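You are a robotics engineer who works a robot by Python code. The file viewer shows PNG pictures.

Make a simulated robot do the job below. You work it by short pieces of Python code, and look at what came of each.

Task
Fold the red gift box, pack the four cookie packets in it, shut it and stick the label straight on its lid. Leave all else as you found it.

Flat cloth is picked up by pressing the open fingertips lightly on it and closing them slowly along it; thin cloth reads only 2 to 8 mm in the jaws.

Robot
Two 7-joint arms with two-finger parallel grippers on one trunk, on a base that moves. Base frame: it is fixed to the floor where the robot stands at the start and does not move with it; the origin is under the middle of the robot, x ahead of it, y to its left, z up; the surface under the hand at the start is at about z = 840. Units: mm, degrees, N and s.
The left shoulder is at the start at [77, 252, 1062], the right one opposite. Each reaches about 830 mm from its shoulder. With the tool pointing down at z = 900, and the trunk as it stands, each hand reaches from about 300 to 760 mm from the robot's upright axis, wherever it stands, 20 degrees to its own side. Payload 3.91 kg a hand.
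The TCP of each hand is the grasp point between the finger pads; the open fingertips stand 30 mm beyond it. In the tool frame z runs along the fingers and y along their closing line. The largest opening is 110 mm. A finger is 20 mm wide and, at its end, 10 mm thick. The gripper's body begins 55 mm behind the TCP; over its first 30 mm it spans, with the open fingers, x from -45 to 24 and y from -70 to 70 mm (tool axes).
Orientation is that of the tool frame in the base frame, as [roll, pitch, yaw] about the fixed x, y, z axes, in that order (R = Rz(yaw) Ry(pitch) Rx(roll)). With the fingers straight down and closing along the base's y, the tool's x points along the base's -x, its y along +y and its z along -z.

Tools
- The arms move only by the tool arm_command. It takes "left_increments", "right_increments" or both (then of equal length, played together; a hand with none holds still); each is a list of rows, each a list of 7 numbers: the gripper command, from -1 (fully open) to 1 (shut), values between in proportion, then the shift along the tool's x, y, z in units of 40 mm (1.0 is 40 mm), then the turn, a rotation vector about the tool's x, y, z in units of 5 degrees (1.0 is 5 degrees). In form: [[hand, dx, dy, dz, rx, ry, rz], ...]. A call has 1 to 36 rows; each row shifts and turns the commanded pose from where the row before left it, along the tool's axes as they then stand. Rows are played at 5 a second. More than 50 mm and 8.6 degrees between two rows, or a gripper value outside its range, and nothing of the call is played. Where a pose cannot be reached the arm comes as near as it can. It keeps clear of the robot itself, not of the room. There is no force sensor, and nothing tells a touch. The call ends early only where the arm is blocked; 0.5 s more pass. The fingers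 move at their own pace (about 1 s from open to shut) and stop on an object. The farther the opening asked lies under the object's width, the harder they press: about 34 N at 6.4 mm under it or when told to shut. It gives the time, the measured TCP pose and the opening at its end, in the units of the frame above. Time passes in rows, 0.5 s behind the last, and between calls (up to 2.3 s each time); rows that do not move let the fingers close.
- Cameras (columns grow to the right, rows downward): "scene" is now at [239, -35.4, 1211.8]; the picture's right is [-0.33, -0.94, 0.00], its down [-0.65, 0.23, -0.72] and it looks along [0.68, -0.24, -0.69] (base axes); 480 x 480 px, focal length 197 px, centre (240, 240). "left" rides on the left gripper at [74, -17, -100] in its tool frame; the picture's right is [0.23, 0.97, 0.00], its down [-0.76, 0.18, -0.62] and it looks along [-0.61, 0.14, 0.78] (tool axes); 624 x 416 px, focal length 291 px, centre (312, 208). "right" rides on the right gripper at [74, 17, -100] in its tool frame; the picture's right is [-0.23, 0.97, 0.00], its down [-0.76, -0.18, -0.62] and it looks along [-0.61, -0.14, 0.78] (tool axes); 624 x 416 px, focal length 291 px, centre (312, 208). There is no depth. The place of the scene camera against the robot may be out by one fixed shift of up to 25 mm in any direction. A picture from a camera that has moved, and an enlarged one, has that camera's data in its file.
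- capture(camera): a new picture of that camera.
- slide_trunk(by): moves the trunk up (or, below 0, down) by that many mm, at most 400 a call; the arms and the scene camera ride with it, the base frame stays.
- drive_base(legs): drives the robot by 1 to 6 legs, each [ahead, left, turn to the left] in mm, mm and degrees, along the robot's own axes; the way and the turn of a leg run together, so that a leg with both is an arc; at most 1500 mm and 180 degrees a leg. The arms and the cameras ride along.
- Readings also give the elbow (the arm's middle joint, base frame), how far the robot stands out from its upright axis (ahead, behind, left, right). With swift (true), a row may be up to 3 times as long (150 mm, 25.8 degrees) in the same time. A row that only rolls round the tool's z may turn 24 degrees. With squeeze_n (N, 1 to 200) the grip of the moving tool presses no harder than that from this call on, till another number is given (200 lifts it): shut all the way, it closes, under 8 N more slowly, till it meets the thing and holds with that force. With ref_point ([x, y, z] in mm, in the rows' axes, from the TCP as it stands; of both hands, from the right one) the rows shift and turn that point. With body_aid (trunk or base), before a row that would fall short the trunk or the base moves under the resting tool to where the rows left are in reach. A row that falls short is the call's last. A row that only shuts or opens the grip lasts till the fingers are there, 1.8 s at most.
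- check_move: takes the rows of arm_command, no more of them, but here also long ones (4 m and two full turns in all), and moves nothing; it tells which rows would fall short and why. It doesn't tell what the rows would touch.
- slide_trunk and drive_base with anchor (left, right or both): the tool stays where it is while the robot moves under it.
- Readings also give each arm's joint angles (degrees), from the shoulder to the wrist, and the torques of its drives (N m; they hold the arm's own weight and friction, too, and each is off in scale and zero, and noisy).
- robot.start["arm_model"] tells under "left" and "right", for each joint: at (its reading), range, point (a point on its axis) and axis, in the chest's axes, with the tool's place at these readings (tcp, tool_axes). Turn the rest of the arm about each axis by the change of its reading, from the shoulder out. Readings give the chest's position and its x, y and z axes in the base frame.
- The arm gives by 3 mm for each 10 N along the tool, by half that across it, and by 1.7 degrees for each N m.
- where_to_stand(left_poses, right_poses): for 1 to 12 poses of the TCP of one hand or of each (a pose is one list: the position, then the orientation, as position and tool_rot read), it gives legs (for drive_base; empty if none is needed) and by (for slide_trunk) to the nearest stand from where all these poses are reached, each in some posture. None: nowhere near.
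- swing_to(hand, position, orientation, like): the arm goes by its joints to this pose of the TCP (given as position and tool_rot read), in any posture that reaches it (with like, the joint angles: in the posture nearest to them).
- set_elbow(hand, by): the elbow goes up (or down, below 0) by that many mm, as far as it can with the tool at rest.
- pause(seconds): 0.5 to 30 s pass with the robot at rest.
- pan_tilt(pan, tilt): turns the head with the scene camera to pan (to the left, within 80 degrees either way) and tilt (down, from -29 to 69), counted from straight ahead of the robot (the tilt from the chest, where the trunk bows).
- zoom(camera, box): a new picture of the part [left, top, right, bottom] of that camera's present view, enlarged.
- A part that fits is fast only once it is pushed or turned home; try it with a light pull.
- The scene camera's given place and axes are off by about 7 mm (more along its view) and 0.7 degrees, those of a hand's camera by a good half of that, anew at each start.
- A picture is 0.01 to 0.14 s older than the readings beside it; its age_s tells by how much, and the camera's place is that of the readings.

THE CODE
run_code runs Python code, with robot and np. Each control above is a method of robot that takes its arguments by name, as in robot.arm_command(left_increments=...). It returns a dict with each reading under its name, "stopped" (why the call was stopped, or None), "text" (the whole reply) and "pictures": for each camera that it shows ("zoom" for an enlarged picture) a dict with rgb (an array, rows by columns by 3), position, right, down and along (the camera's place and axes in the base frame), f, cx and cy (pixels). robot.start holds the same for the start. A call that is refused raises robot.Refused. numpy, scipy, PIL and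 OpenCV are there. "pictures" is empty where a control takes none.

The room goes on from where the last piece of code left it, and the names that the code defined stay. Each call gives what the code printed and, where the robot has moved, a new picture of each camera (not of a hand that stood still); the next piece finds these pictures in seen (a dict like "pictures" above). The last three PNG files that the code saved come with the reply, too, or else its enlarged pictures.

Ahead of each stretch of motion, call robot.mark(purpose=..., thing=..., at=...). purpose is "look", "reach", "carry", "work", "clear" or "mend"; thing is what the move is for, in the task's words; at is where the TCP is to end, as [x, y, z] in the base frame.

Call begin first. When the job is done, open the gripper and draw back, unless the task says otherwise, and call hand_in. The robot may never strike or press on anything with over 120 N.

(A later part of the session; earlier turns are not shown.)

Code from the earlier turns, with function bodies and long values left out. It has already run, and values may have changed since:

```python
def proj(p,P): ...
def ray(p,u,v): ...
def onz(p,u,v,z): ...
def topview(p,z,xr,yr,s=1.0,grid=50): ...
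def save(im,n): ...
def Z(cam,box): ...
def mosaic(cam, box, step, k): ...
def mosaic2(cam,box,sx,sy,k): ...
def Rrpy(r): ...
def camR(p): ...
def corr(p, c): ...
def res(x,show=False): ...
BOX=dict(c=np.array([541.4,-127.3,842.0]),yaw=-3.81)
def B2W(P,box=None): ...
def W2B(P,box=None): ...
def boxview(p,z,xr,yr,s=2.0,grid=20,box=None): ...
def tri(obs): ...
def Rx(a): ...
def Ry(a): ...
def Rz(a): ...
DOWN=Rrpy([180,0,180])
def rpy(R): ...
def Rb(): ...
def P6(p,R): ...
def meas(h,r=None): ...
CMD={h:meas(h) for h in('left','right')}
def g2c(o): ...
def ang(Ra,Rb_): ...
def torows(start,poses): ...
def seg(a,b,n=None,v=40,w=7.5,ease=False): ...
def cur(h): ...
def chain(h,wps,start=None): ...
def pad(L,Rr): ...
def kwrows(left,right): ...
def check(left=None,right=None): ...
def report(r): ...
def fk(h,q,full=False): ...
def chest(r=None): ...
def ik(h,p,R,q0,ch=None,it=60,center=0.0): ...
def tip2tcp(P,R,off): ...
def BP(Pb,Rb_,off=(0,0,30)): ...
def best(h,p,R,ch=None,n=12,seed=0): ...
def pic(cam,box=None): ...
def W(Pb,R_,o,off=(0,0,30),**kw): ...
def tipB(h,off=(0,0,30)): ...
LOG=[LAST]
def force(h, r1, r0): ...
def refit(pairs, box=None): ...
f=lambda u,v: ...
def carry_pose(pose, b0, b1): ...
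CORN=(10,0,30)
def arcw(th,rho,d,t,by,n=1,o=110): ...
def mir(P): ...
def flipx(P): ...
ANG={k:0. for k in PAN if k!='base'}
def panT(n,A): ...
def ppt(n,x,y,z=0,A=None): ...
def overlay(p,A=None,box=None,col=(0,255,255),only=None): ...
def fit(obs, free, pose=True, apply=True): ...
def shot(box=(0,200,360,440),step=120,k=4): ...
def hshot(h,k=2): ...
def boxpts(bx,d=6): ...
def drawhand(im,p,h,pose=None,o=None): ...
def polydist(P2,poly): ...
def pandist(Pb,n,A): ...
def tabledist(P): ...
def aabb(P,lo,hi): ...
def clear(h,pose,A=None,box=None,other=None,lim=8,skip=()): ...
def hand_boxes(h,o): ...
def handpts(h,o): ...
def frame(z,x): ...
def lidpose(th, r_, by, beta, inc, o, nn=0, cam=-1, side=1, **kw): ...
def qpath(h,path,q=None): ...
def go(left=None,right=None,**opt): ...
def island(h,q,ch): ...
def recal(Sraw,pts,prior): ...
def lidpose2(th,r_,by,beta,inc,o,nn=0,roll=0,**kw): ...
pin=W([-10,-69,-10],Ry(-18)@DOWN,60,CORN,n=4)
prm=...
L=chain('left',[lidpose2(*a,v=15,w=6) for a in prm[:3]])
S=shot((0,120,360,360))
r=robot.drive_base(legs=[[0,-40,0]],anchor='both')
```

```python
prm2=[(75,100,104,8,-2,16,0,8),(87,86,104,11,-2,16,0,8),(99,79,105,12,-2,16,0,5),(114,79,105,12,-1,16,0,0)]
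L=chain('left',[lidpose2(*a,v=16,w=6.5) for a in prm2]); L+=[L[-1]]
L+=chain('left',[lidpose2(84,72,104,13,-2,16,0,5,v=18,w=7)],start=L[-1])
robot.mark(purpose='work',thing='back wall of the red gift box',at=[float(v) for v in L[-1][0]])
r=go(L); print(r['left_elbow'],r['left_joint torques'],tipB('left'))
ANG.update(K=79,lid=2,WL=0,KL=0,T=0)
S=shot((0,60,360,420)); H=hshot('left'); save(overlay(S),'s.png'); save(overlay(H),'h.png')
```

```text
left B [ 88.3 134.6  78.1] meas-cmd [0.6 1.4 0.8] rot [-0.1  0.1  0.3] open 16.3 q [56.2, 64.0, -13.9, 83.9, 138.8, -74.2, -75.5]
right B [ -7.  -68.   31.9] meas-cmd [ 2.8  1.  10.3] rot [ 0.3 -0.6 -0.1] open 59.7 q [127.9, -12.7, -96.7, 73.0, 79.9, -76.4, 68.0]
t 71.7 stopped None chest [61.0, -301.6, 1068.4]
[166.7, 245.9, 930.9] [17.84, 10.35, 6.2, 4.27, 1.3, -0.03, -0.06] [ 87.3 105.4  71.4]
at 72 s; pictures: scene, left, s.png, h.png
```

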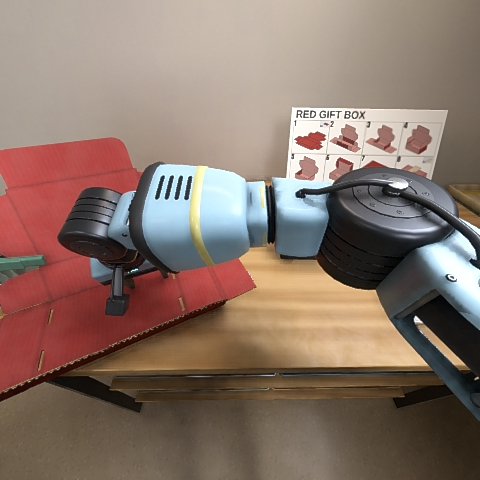

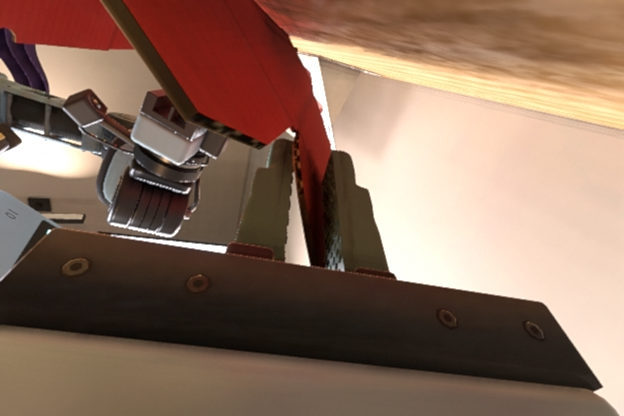

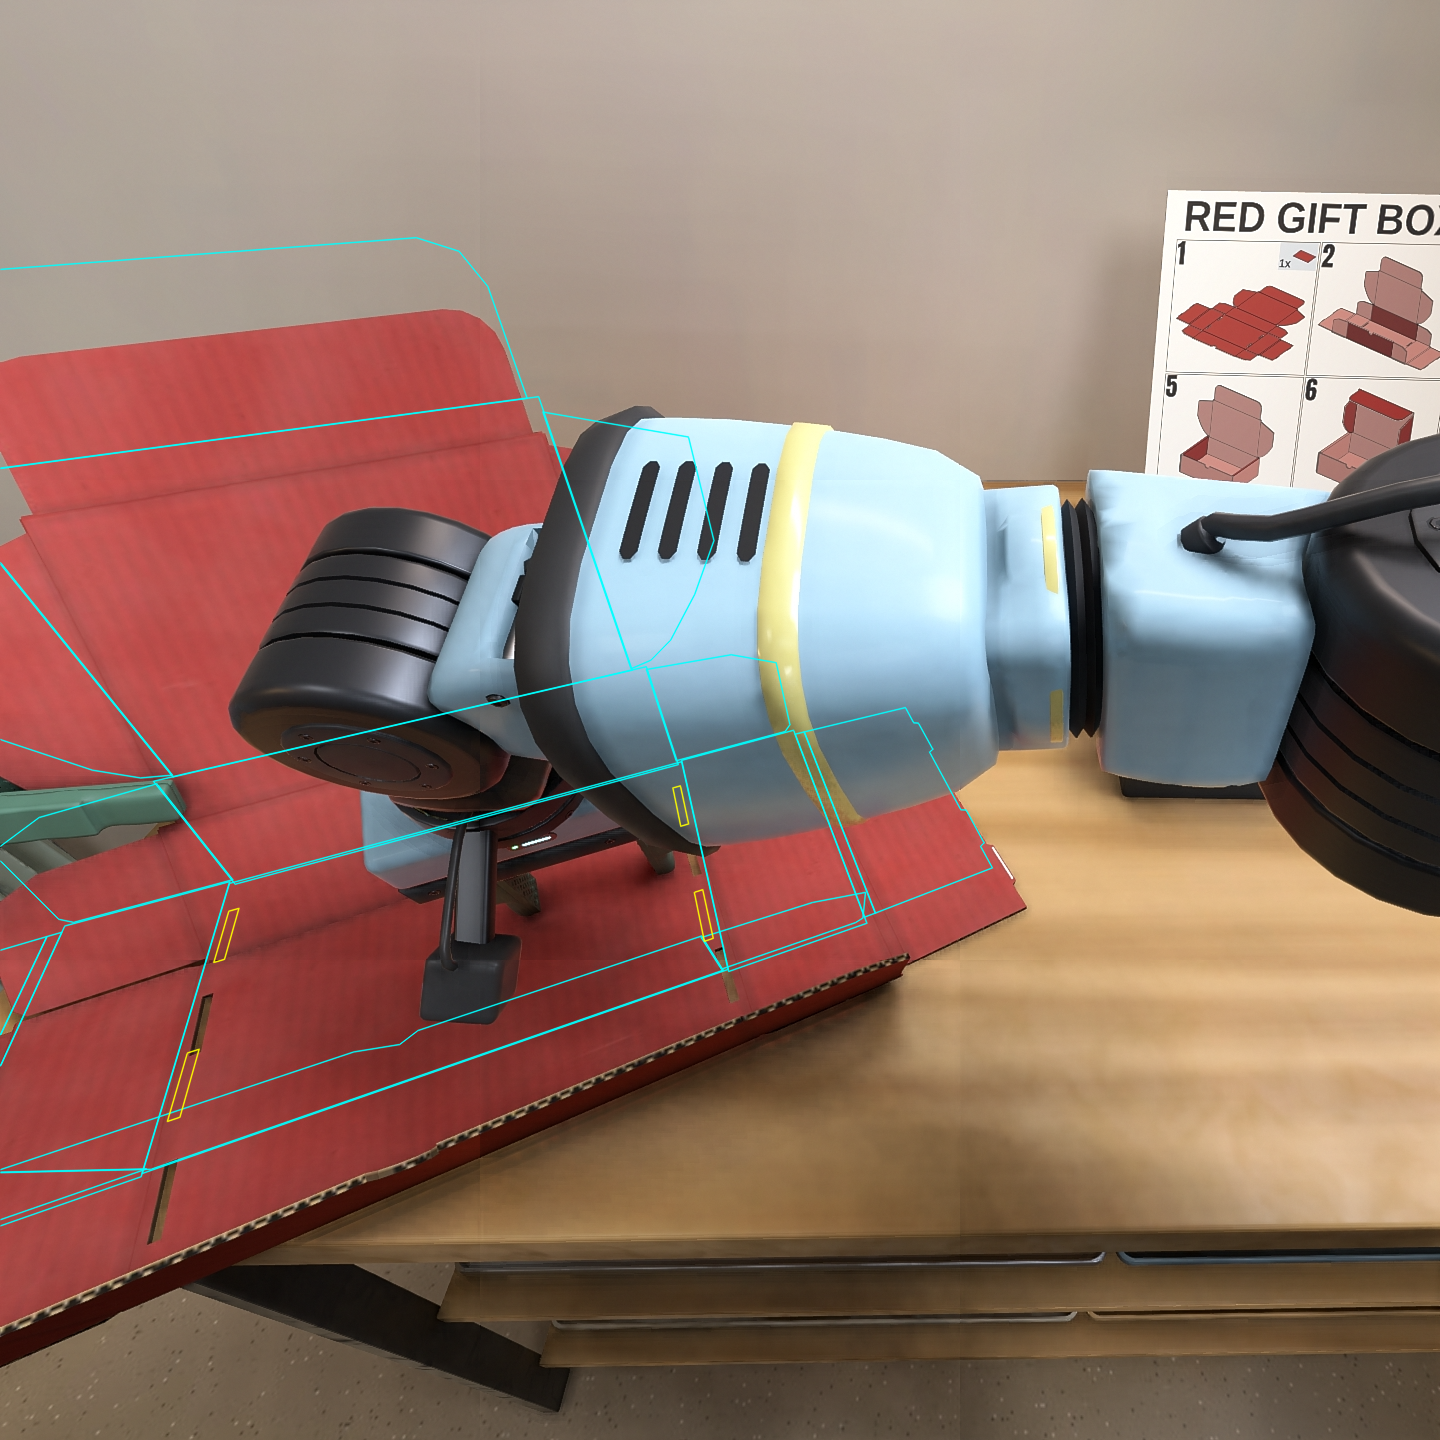

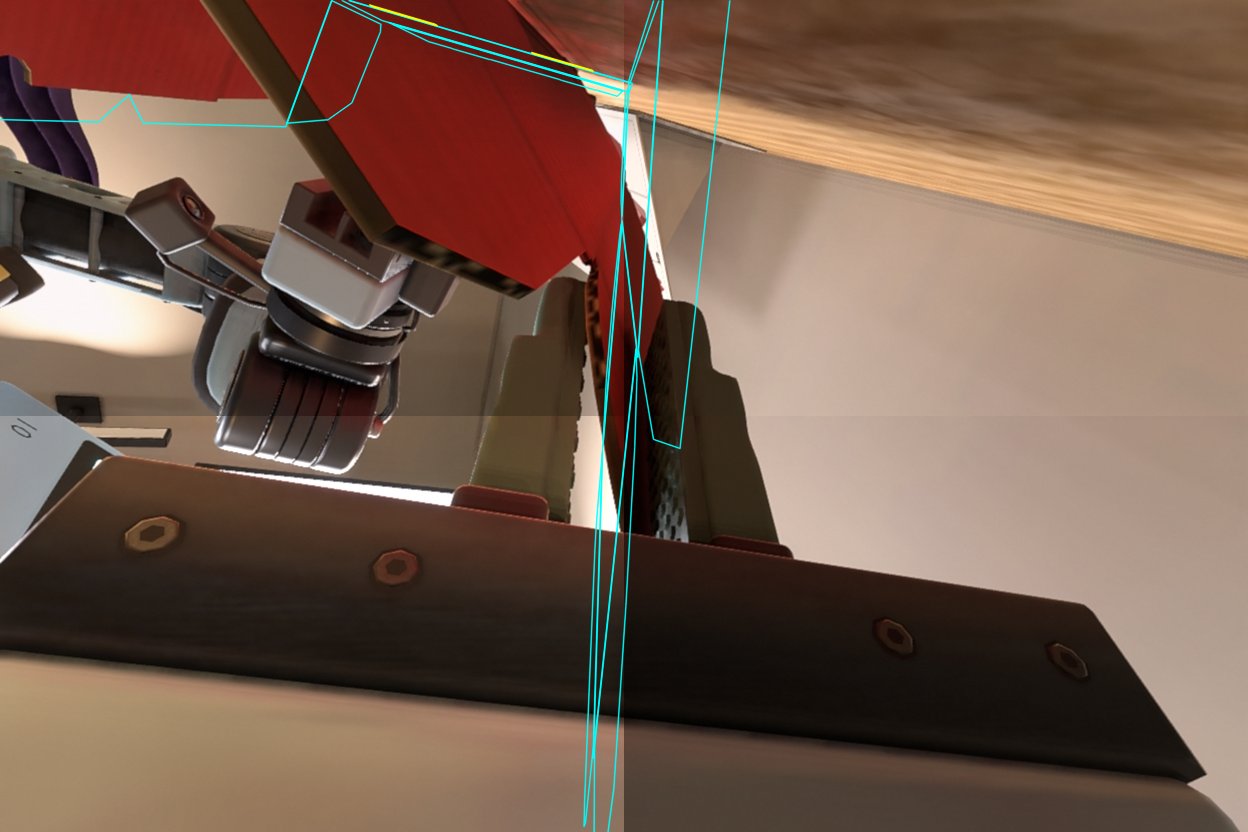

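```python
for l in LOG[-4:]: print(l['clock'],l['right_joint torques'],l['right_joint angles'],l['right_position'])
BOX['c']=B2W([-50,0,0]); ANG.update(K=45,lid=20)
fit([(S,'IR',-73.1,-274.1,1026,907),(S,'base',58.1,119.1,203,997),(S,'base',58.1,114.5,213,995),(S,'base',-58.1,119.1,149,1244),(S,'base',-58.1,-114.5,728,1003),(S,'lid',305,112.4,21,518),(S,'lid',305,-112.4,545,433),(S,'K',151.5,120.5,158,830),(S,'T',372,-87,448,309)],['K','lid','T'])
print(BOX,tipB('right',CORN),tipB('left'))
HR=hshot('right'); save(overlay(HR),'h.png'); save(overlay(S),'s.png')
```

```text
54.7 [15.53, 0.62, 6.88, -1.4, -0.38, 0.32, -0.03] [130.0, 11.6, -97.4, 95.7, 85.6, -78.0, 65.3] [513.4, -129.8, 877.1]
64.8 [9.2, -1.52, 2.2, -0.16, 0.5, 0.23, -0.06] [128.1, -7.4, -96.4, 75.4, 85.9, -78.9, 64.0] [512.5, -126.8, 874.6]
66.6 [7.7, -1.29, 2.68, 0.7, 1.48, -0.01, 0.13] [128.9, -5.5, -97.9, 82.2, 79.8, -75.6, 70.2] [507.7, -129.5, 875.0]
71.7 [16.44, 1.5, 7.27, -1.38, -0.3, 0.03, 0.06] [127.9, -12.7, -96.7, 73.0, 79.9, -76.4, 68.0] [508.7, -128.3, 874.2]
dpose [ 4.7 -1.2  3. ] {'K': 48.1, 'lid': 10.5, 'T': -0.6} res mm [0.6 0.6 1.5 0.4 0.8 1.3 0.6 0.6 0.6]
{'c': array([449.7, -80.3, 842.3]), 'yaw': np.float64(23.043031694471722)} [ 35.7 -67.2   0.3] [138.8 100.9  71.4]
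at 72 s; pictures: h.png, s.png
```

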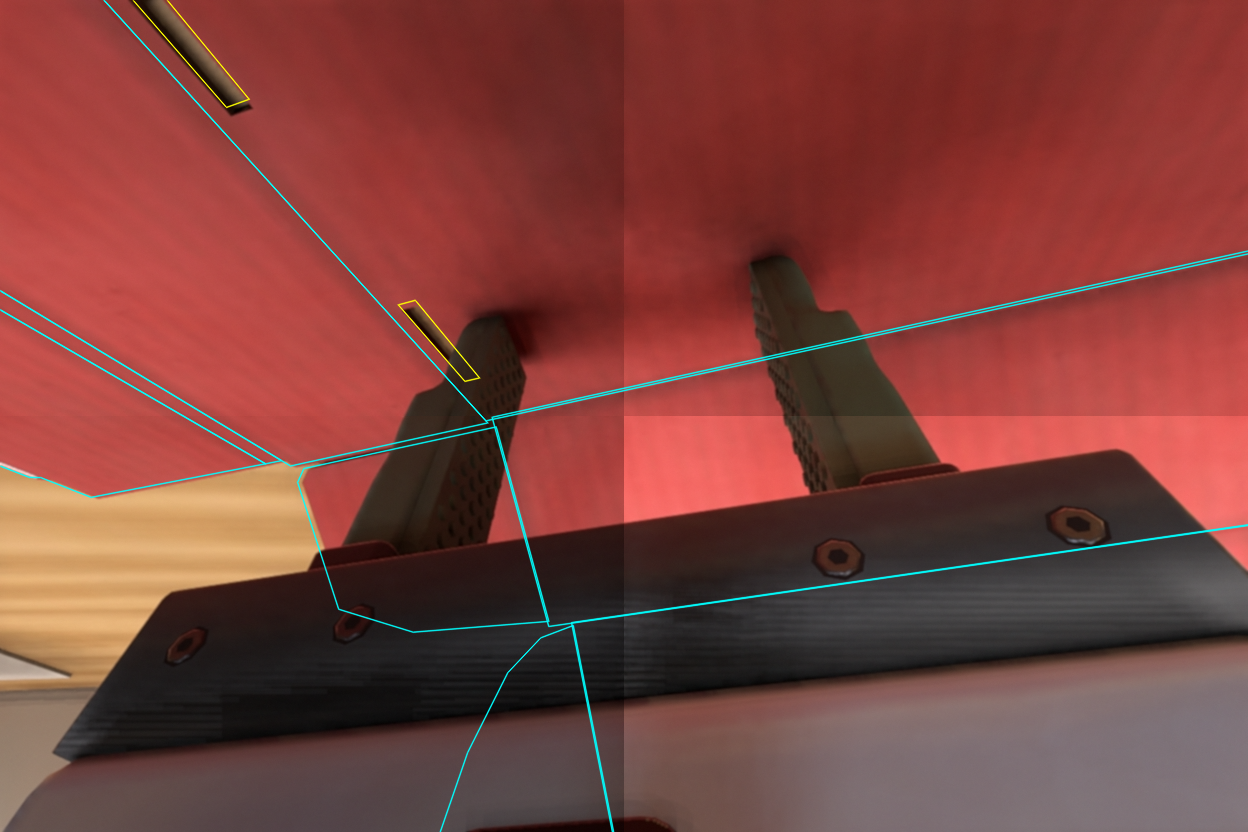

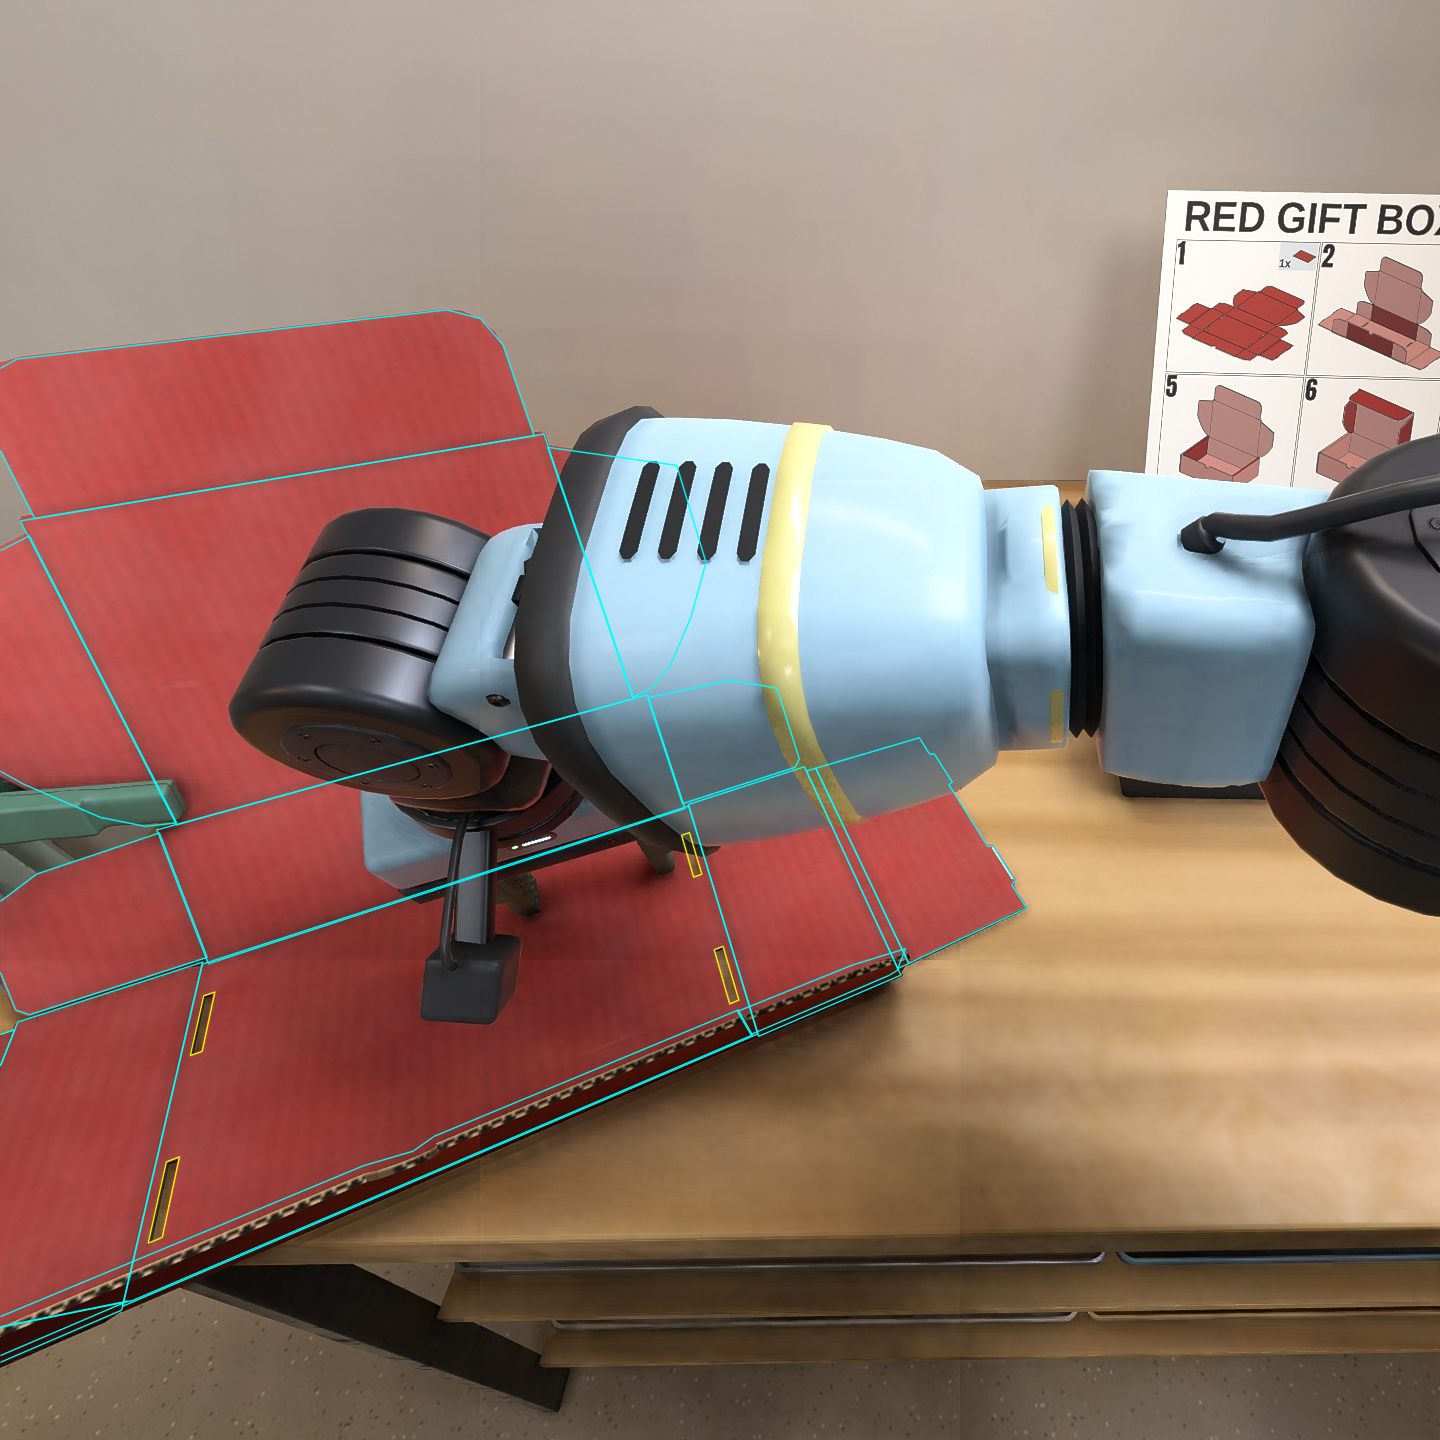

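```python
CMD['right']=meas('right'); CMD['left']=meas('left')
RPIN=Ry(-18)@DOWN
Rr=chain('right',[W([30,-67,6],RPIN,60,CORN,n=1),W([-10,-68,5],RPIN,60,CORN,n=2),W([-10,-68,-10],RPIN,60,CORN,n=2)])
robot.mark(purpose='mend',thing='red gift box',at=[float(v) for v in Rr[-1][0]])
r=go(None,Rr); print(r['right_joint torques'])
prm2=[(62,92,102,11,-2,16,0,14),(75,88,103,11,-2,16,0,9),(87,82,104,11,-2,16,0,8),(99,79,105,12,-2,16,0,5),(114,79,105,12,-1,16,0,0)]
for a in prm2:
    A=dict(ANG,K=a[0]-6,lid=6,WL=0,KL=0)
    w=lidpose2(*a); print(a[0],{k:v for k,v in clear('left',w,A,other=cur('right'),lim=10).items() if not k.startswith(('tip','fing'))},{k:v for k,v in clear('right',cur('right'),A,lim=20).items() if not k.startswith(('tip','fing'))})
L=chain('left',[lidpose2(*a,v=16,w=6.5) for a in prm2])
if r['right_joint torques'][0]<12:
    robot.mark(purpose='work',thing='back wall of the red gift box',at=[float(v) for v in L[-1][0]])
    r=go(L); print(r['left_elbow'],r['left_joint torques'],r['right_joint torques'],tipB('left'))
    ANG.update(K=108,lid=3,WL=0,KL=0,T=0)
    S=shot((0,40,360,400)); H=hshot('left'); save(overlay(S),'s.png'); save(overlay(H),'h.png')
```

```text
left B [140.6 129.8  77. ] meas-cmd [-0.7 -0.2 -1.1] rot [-0.1 -0.3 -0.3] open 16.3 q [55.5, 63.4, -14.0, 83.4, 138.6, -74.2, -76.5]
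right B [ -9.3 -67.6  31.2] meas-cmd [0.5 0.4 9.6] rot [ 0.4 -0.9 -0.1] open 59.8 q [127.5, -8.3, -96.9, 86.0, 77.5, -76.9, 74.0]
t 72.9 stopped None chest [59.5, -302.2, 1074.4]
[7.86, -0.89, 1.42, 0.15, 1.42, -0.58, 0.06]
62 {'rail-WL': 8.3, 'xbox-WL': 7.6} {'cam-F': 19.4}
75 {'xbox-WL': 8.4} {'cam-F': 19.4}
87 {'xbox-WL': 9.6, 'cam-IL': 9.6} {'cam-F': 19.4}
99 {'xbox-WL': 9.5, 'cam-IL': 5.6} {'cam-F': 19.4}
114 {'xbox-WL': 9.9, 'cam-IL': 0.0, 'cam-table': 4.6} {'cam-F': 19.4, 'wrist-lid': 15.0, 'wrist-T': 12.0}
left B [ 44.6 135.   77.2] meas-cmd [-0.2  0.7  0.1] rot [-0.2 -0.4  0.2] open 16.3 q [15.9, 55.1, 25.0, 112.8, 128.1, -62.8, -89.3]
right B [ -9.5 -67.5  31.1] meas-cmd [0.3 0.5 9.5] rot [ 0.3 -0.9 -0.2] open 59.8 q [127.6, -8.3, -96.9, 86.0, 77.6, -76.9, 73.8]
t 75.5 stopped None chest [59.5, -302.3, 1074.1]
[54.2, 229.8, 880.6] [7.68, 9.99, 3.9, 4.35, 0.42, -0.46, 0.09] [7.46, -0.13, 0.88, -0.18, 1.17, -0.62, 0.08] [ 46.8 105.6  71.5]
at 76 s; pictures: scene, right, left, s.png, h.png
```

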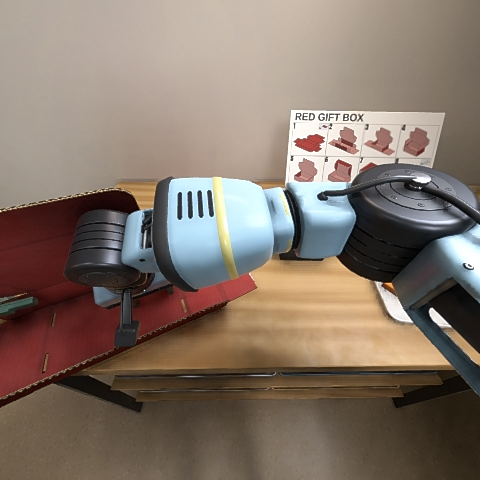

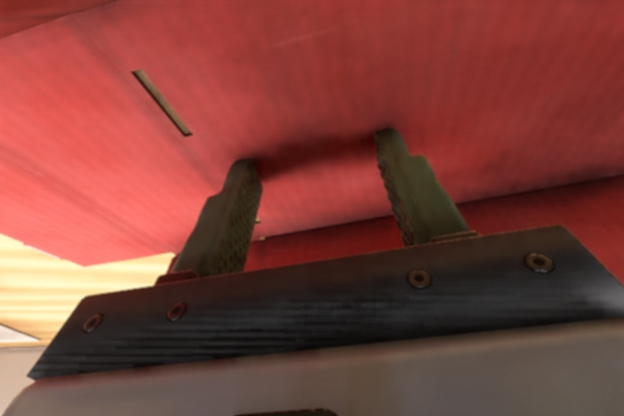

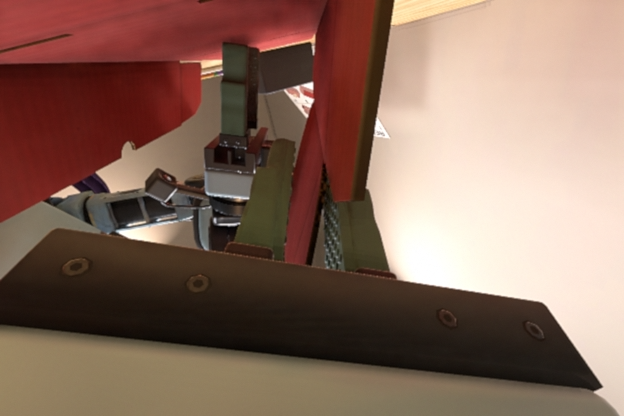

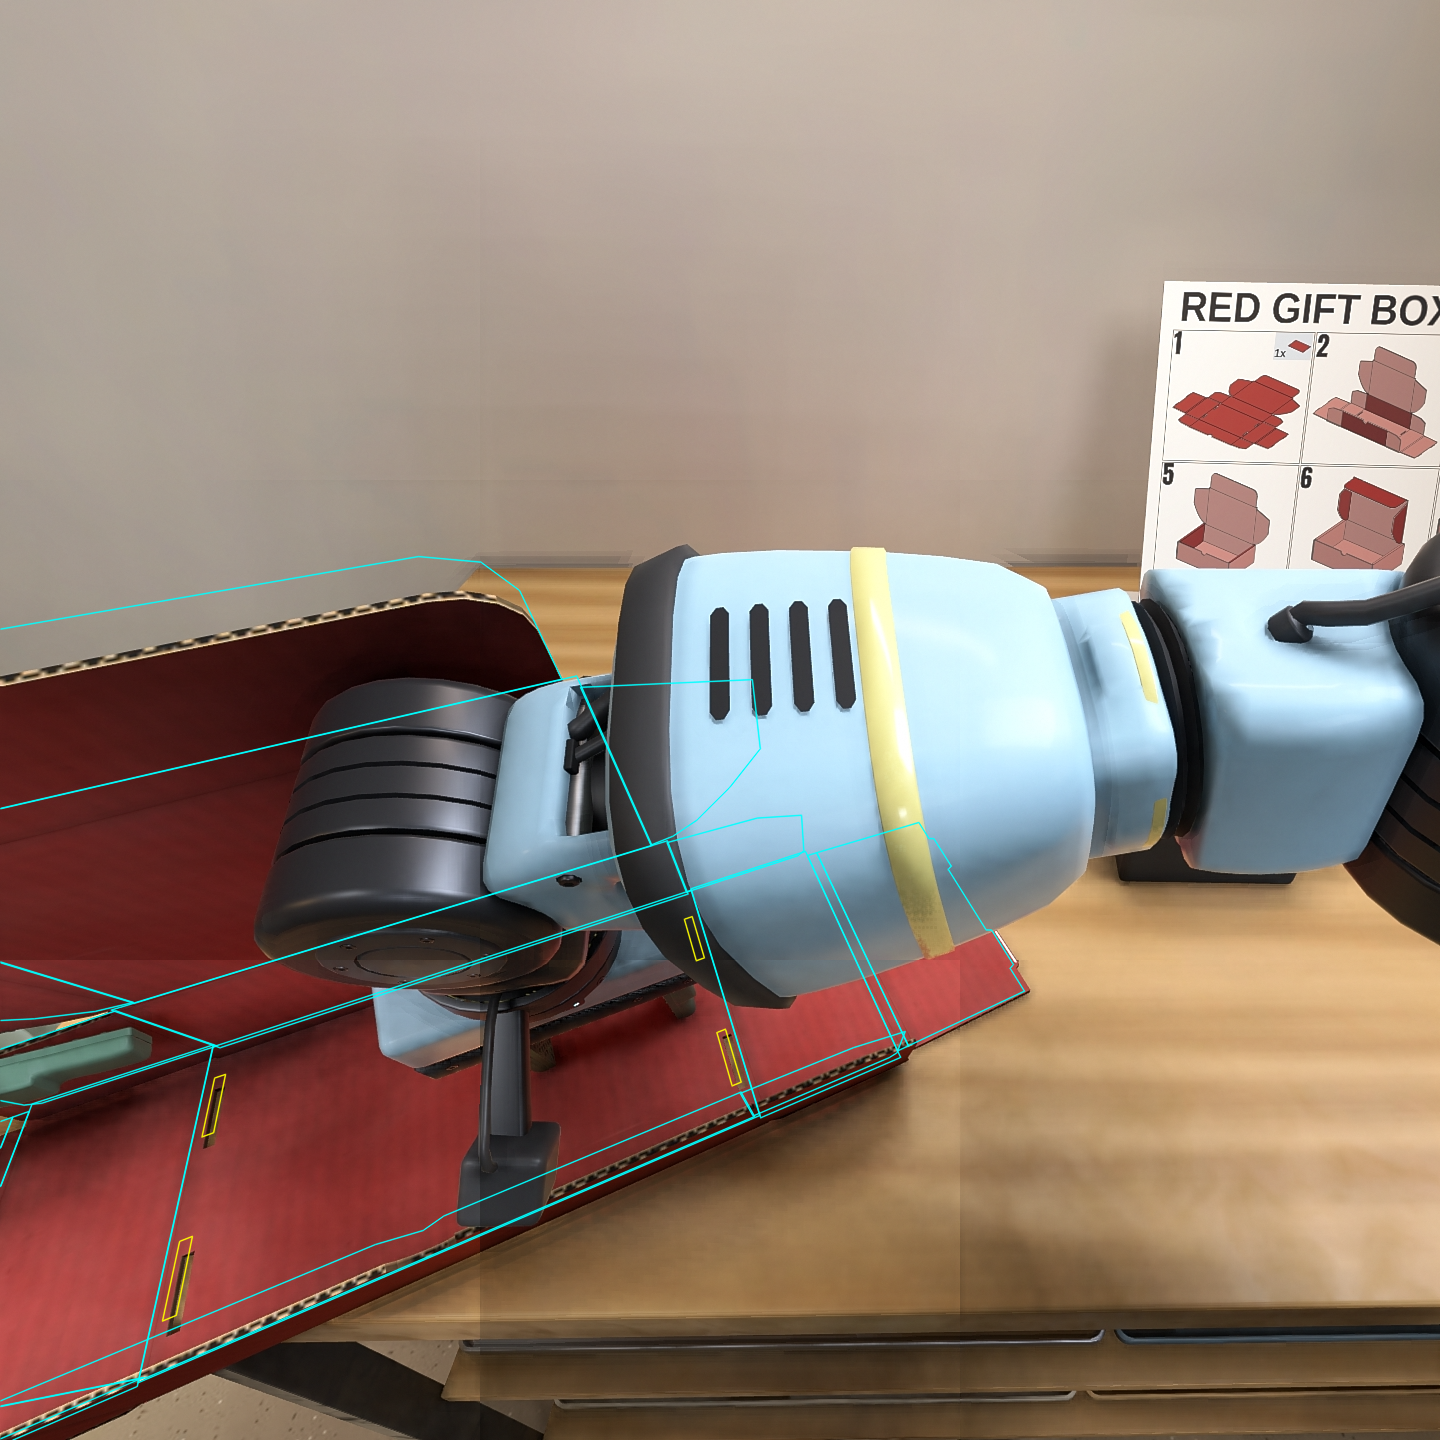

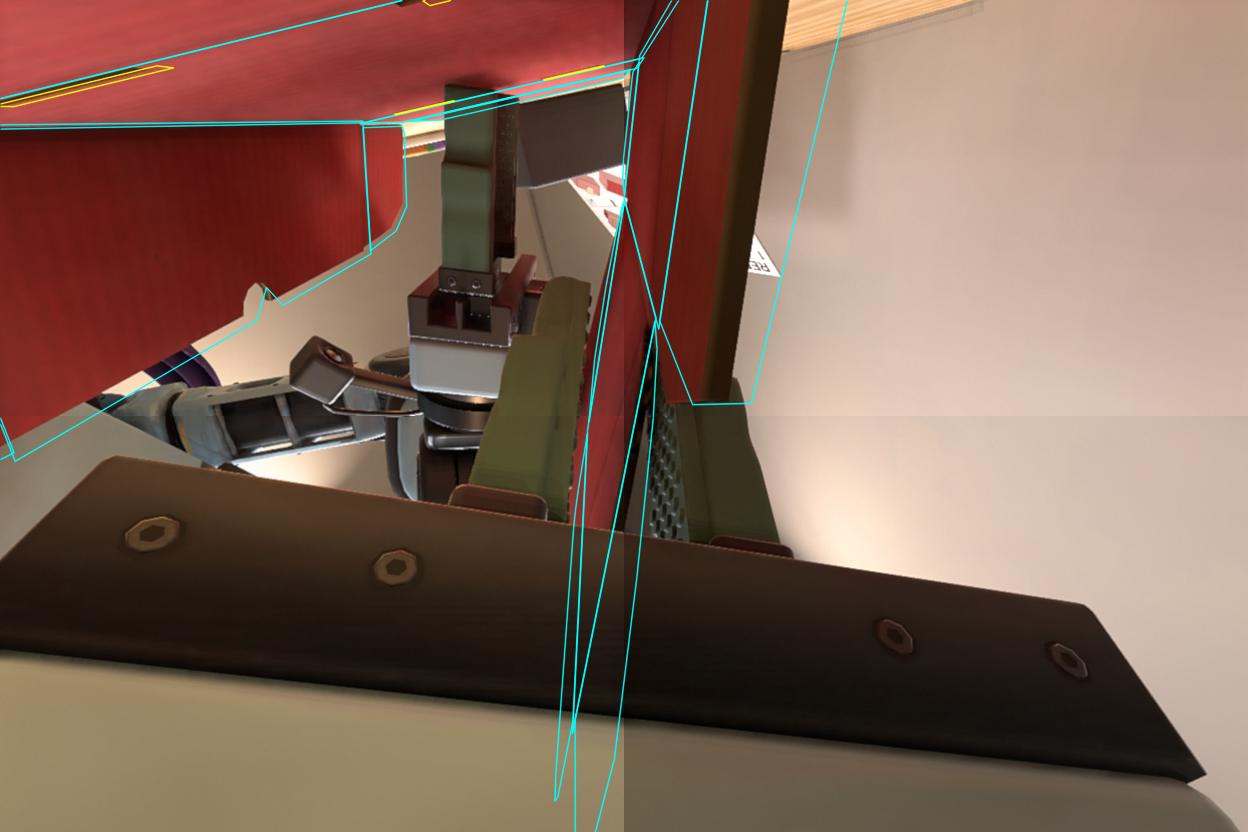

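```python
fit([(S,'IR',-73.1,-274.1,1029,991),(S,'base',25.2,119.1,203,1148),(S,'base',-25.2,114.5,194,1250),(S,'base',-58.1,119.1,166,1334),(S,'base',-58.1,-114.5,734,1088),(S,'T',372,-87,462,594),(H,'F',-151.8,11,243,316),(H,'F',-151.8,-11,278,297),(H,'KL',133.8,195,708,403)],['K','lid','F'])
print(BOX,tipB('left'))
L=chain('left',[lidpose2(96,74,104,13,-2,16,0,3,n=3),lidpose2(84,71,104,13,0,14,0,0,n=2),lidpose2(82,71,104,13,0,0,0,0,n=1)]); L+=[L[-1]]
robot.mark(purpose='work',thing='back wall of the red gift box',at=[float(v) for v in L[-1][0]])
r=go(L); print(r['left_elbow'],r['left_joint torques'],r['right_joint torques'],tipB('left'))
ANG.update(K=82,lid=0,WL=0,KL=0,T=0)
S=shot((0,40,360,400)); H=hshot('left'); save(overlay(S),'s.png'); save(overlay(H),'h.png')
```

```text
dpose [-3.2 -4.   1. ] {'K': 103.4, 'lid': 12.7, 'F': 69.4} res mm [1.6 0.6 1.5 1.3 3.1 5.8 1.3 3.1 1.3]
{'c': array([446.46, -84.3 , 842.3 ]), 'yaw': np.float64(24.07037931381397)} [ 53.3 107.1  71.5]
left B [ 89.5 132.9  76.6] meas-cmd [-0.3 -0.3  0.6] rot [ 0.  -0.3 -0.2] open 2.8 q [27.8, 66.6, 8.0, 101.3, 139.3, -63.3, -67.1]
right B [ -6.1 -65.   31.1] meas-cmd [0.3 0.5 9.5] rot [ 0.4 -0.8 -0.1] open 59.8 q [127.6, -8.3, -96.8, 86.0, 77.7, -77.0, 73.8]
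t 77.1 stopped None chest [60.4, -302.1, 1072.5]
[97.7, 257.2, 931.2] [10.69, 11.68, 5.84, 5.24, 0.82, -0.53, 0.2] [7.38, -0.15, 0.85, -0.21, 1.07, -0.53, 0.06] [ 88.5 103.7  70. ]
at 77 s; pictures: scene, left, s.png, h.png
```

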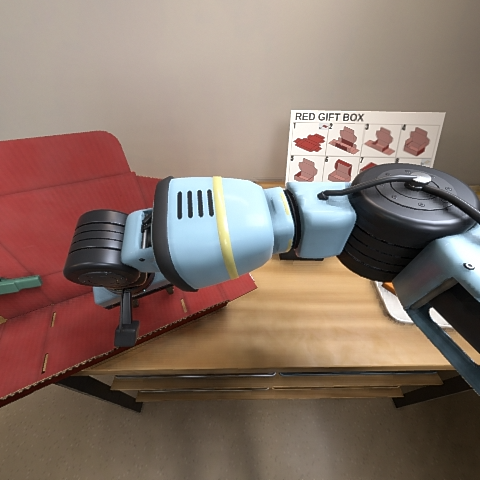

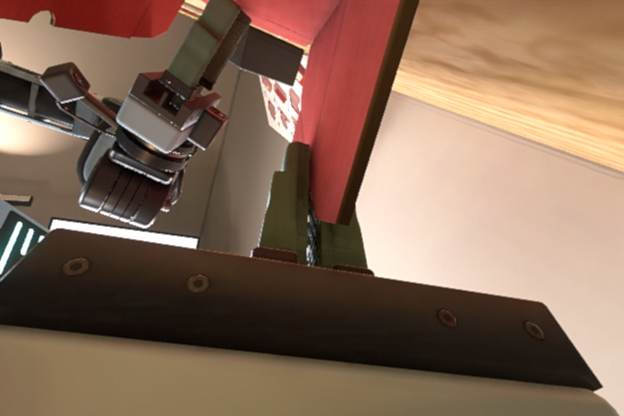

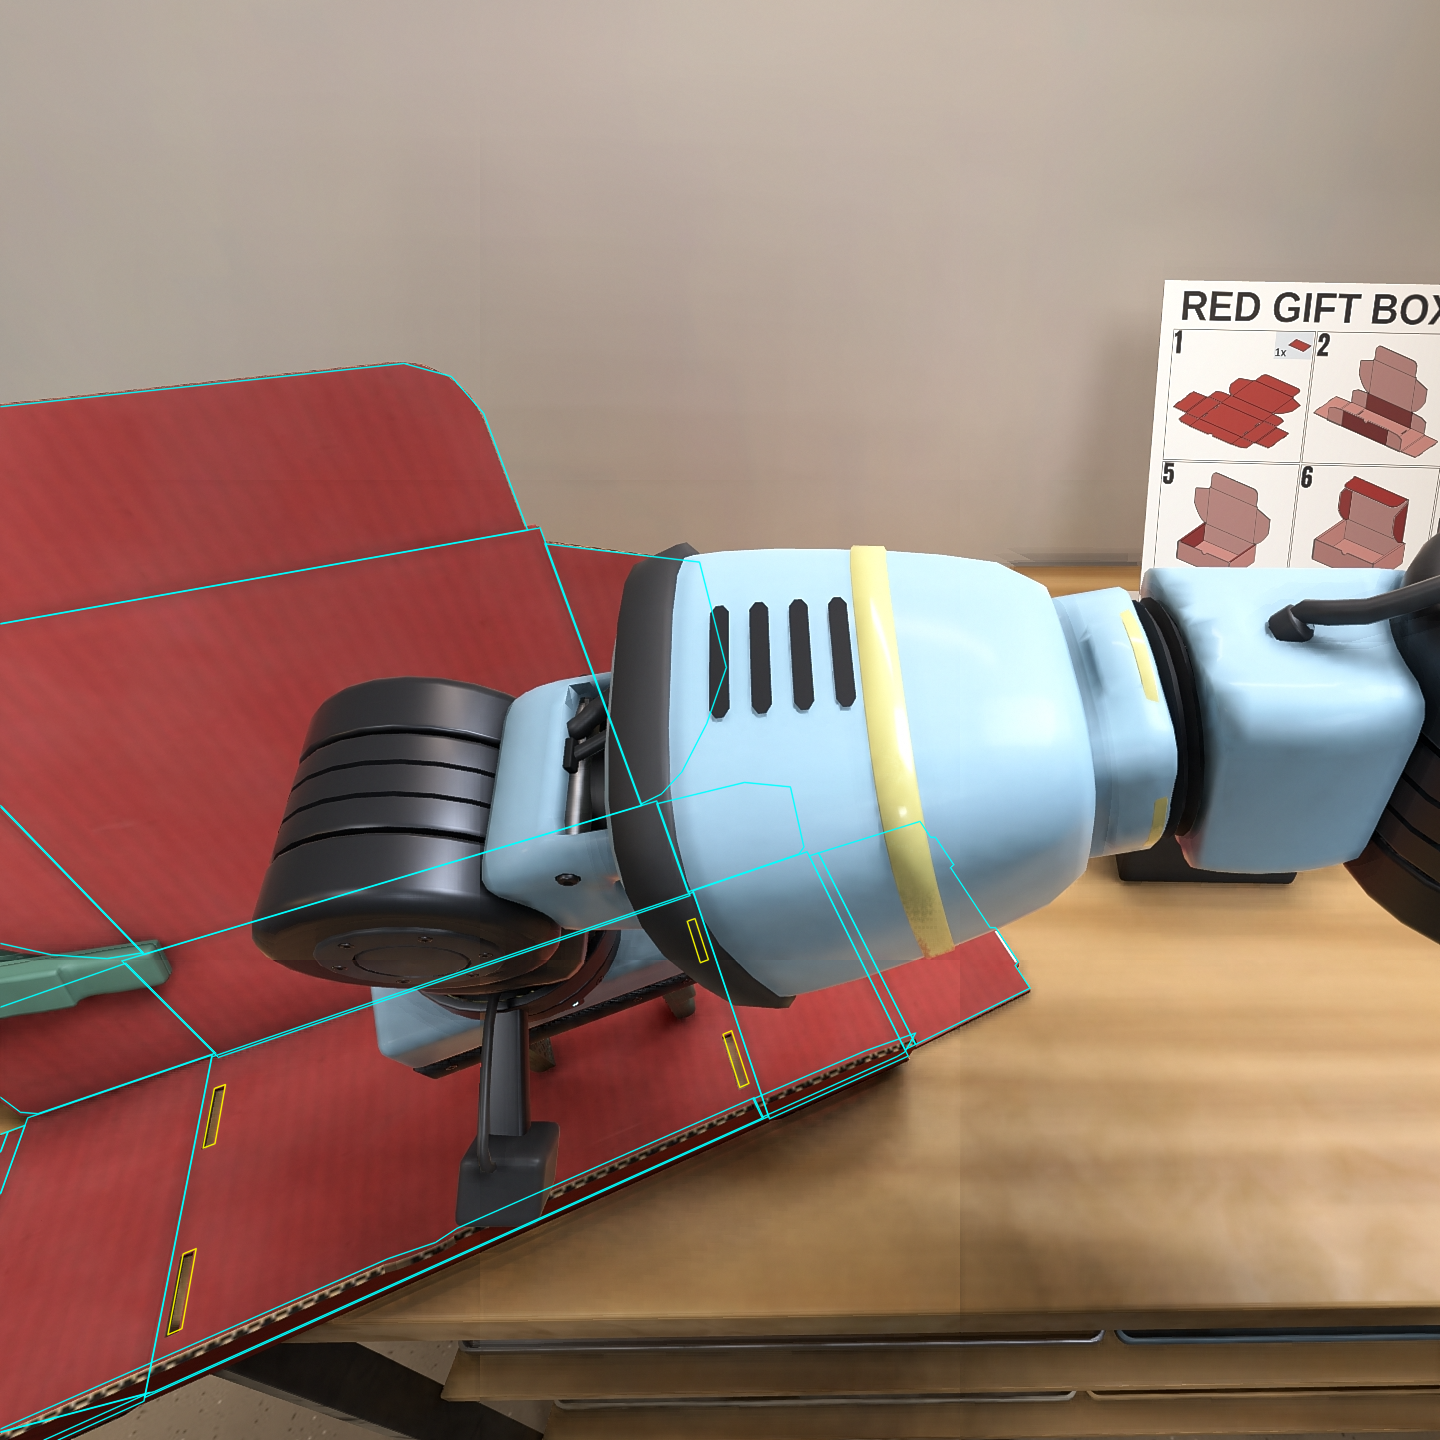

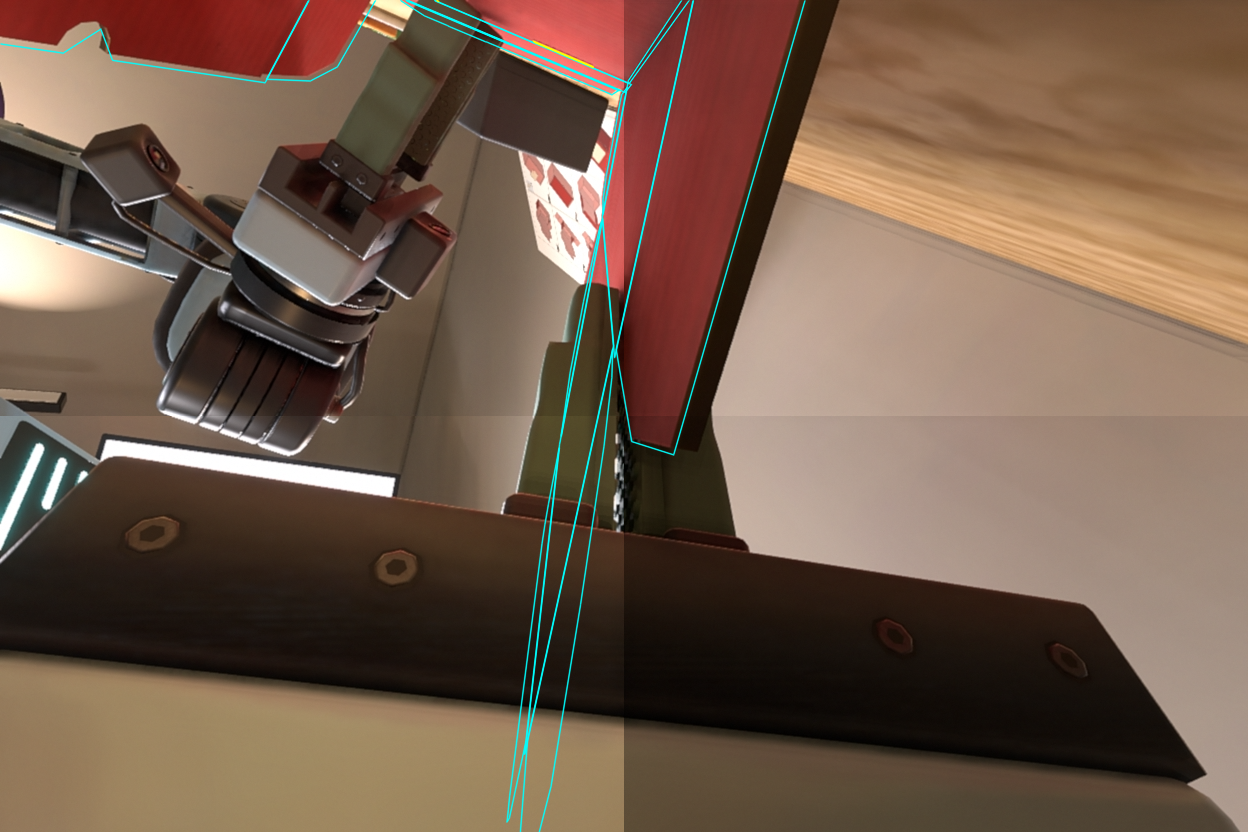

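```python
ANG['F']=67
b0=dict(c=BOX['c'].copy(),yaw=BOX['yaw']); b1=dict(c=np.array([472.,-90.,842.3]),yaw=0.)
pl0,Rl0=CMD['left']; pl1,Rl1=carry_pose(CMD['left'],b0,b1)
p0,R0=CMD['right']
n=8
Lm=seg((pl0,Rl0,0),(pl1,Rl1,0),n=n)
relR=chain('right',[(p0+[0,0,22],R0,50,dict(n=1)),W([-25,-110,70],Ry(-8)@DOWN,0,n=4),W([-85,-165,88],DOWN,0,n=3),W([-128,-172,70],DOWN,0,n=2)])
L=[(pl0,Rl0,0)]*2+Lm; Rr=[]; boxes=[]
for i,(p,R,o) in enumerate(L):
    s=max(0,(i-1)/n); yaw=b0['yaw']+(b1['yaw']-b0['yaw'])*s
    bb=dict(yaw=yaw,c=p-Rz(yaw-b0['yaw'])@(pl0-b0['c'])); boxes.append(bb)
    q=carry_pose(relR[i],b0,bb); Rr.append((q[0],q[1],relR[i][2]))
    print(i,clear('right',Rr[-1],box=bb),clear('left',L[i],box=bb,lim=4).get('cam-table'))
check(L,Rr)
```

```text
0 {} None
1 {} None
2 {} None
3 {} None
4 {} None
5 {} None
6 {} None
7 {} None
8 {} None
9 {} None
every row is in reach
at 77 s; pictures: scene
```

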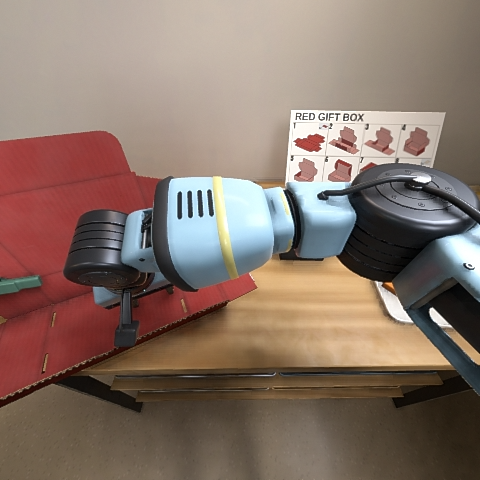

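```python
robot.mark(purpose='carry',thing='red gift box',at=[float(v) for v in pl1])
BOX.update(b1)
r=go(L,Rr); print(r['left_elbow'],r['left_joint torques'])
S=shot((0,40,360,400)); H=hshot('left'); HR=hshot('right'); save(overlay(S),'s.png'); save(np.vstack([overlay(H),overlay(HR)]),'h.png')
```

```text
left B [ 89.2 133.4  76.6] meas-cmd [-0.6  0.2  0.6] rot [-0.1  0.3 -0.2] open 2.8 q [77.7, 47.2, -24.1, 65.0, 129.4, -97.5, -71.5]
right B [-128.6 -172.5  100.1] meas-cmd [-0.6 -0.5  0.1] rot [ 0.1 -0.1  0. ] open 0.0 q [132.7, 7.1, -86.6, 113.8, 101.3, -89.9, 106.8]
t 80.2 stopped None chest [60.1, -300.8, 1074.9]
[262.6, 186.7, 921.0] [23.62, 7.61, 4.84, 5.56, 1.04, -0.06, -0.12]
at 80 s; pictures: scene, right, left, s.png, h.png
```

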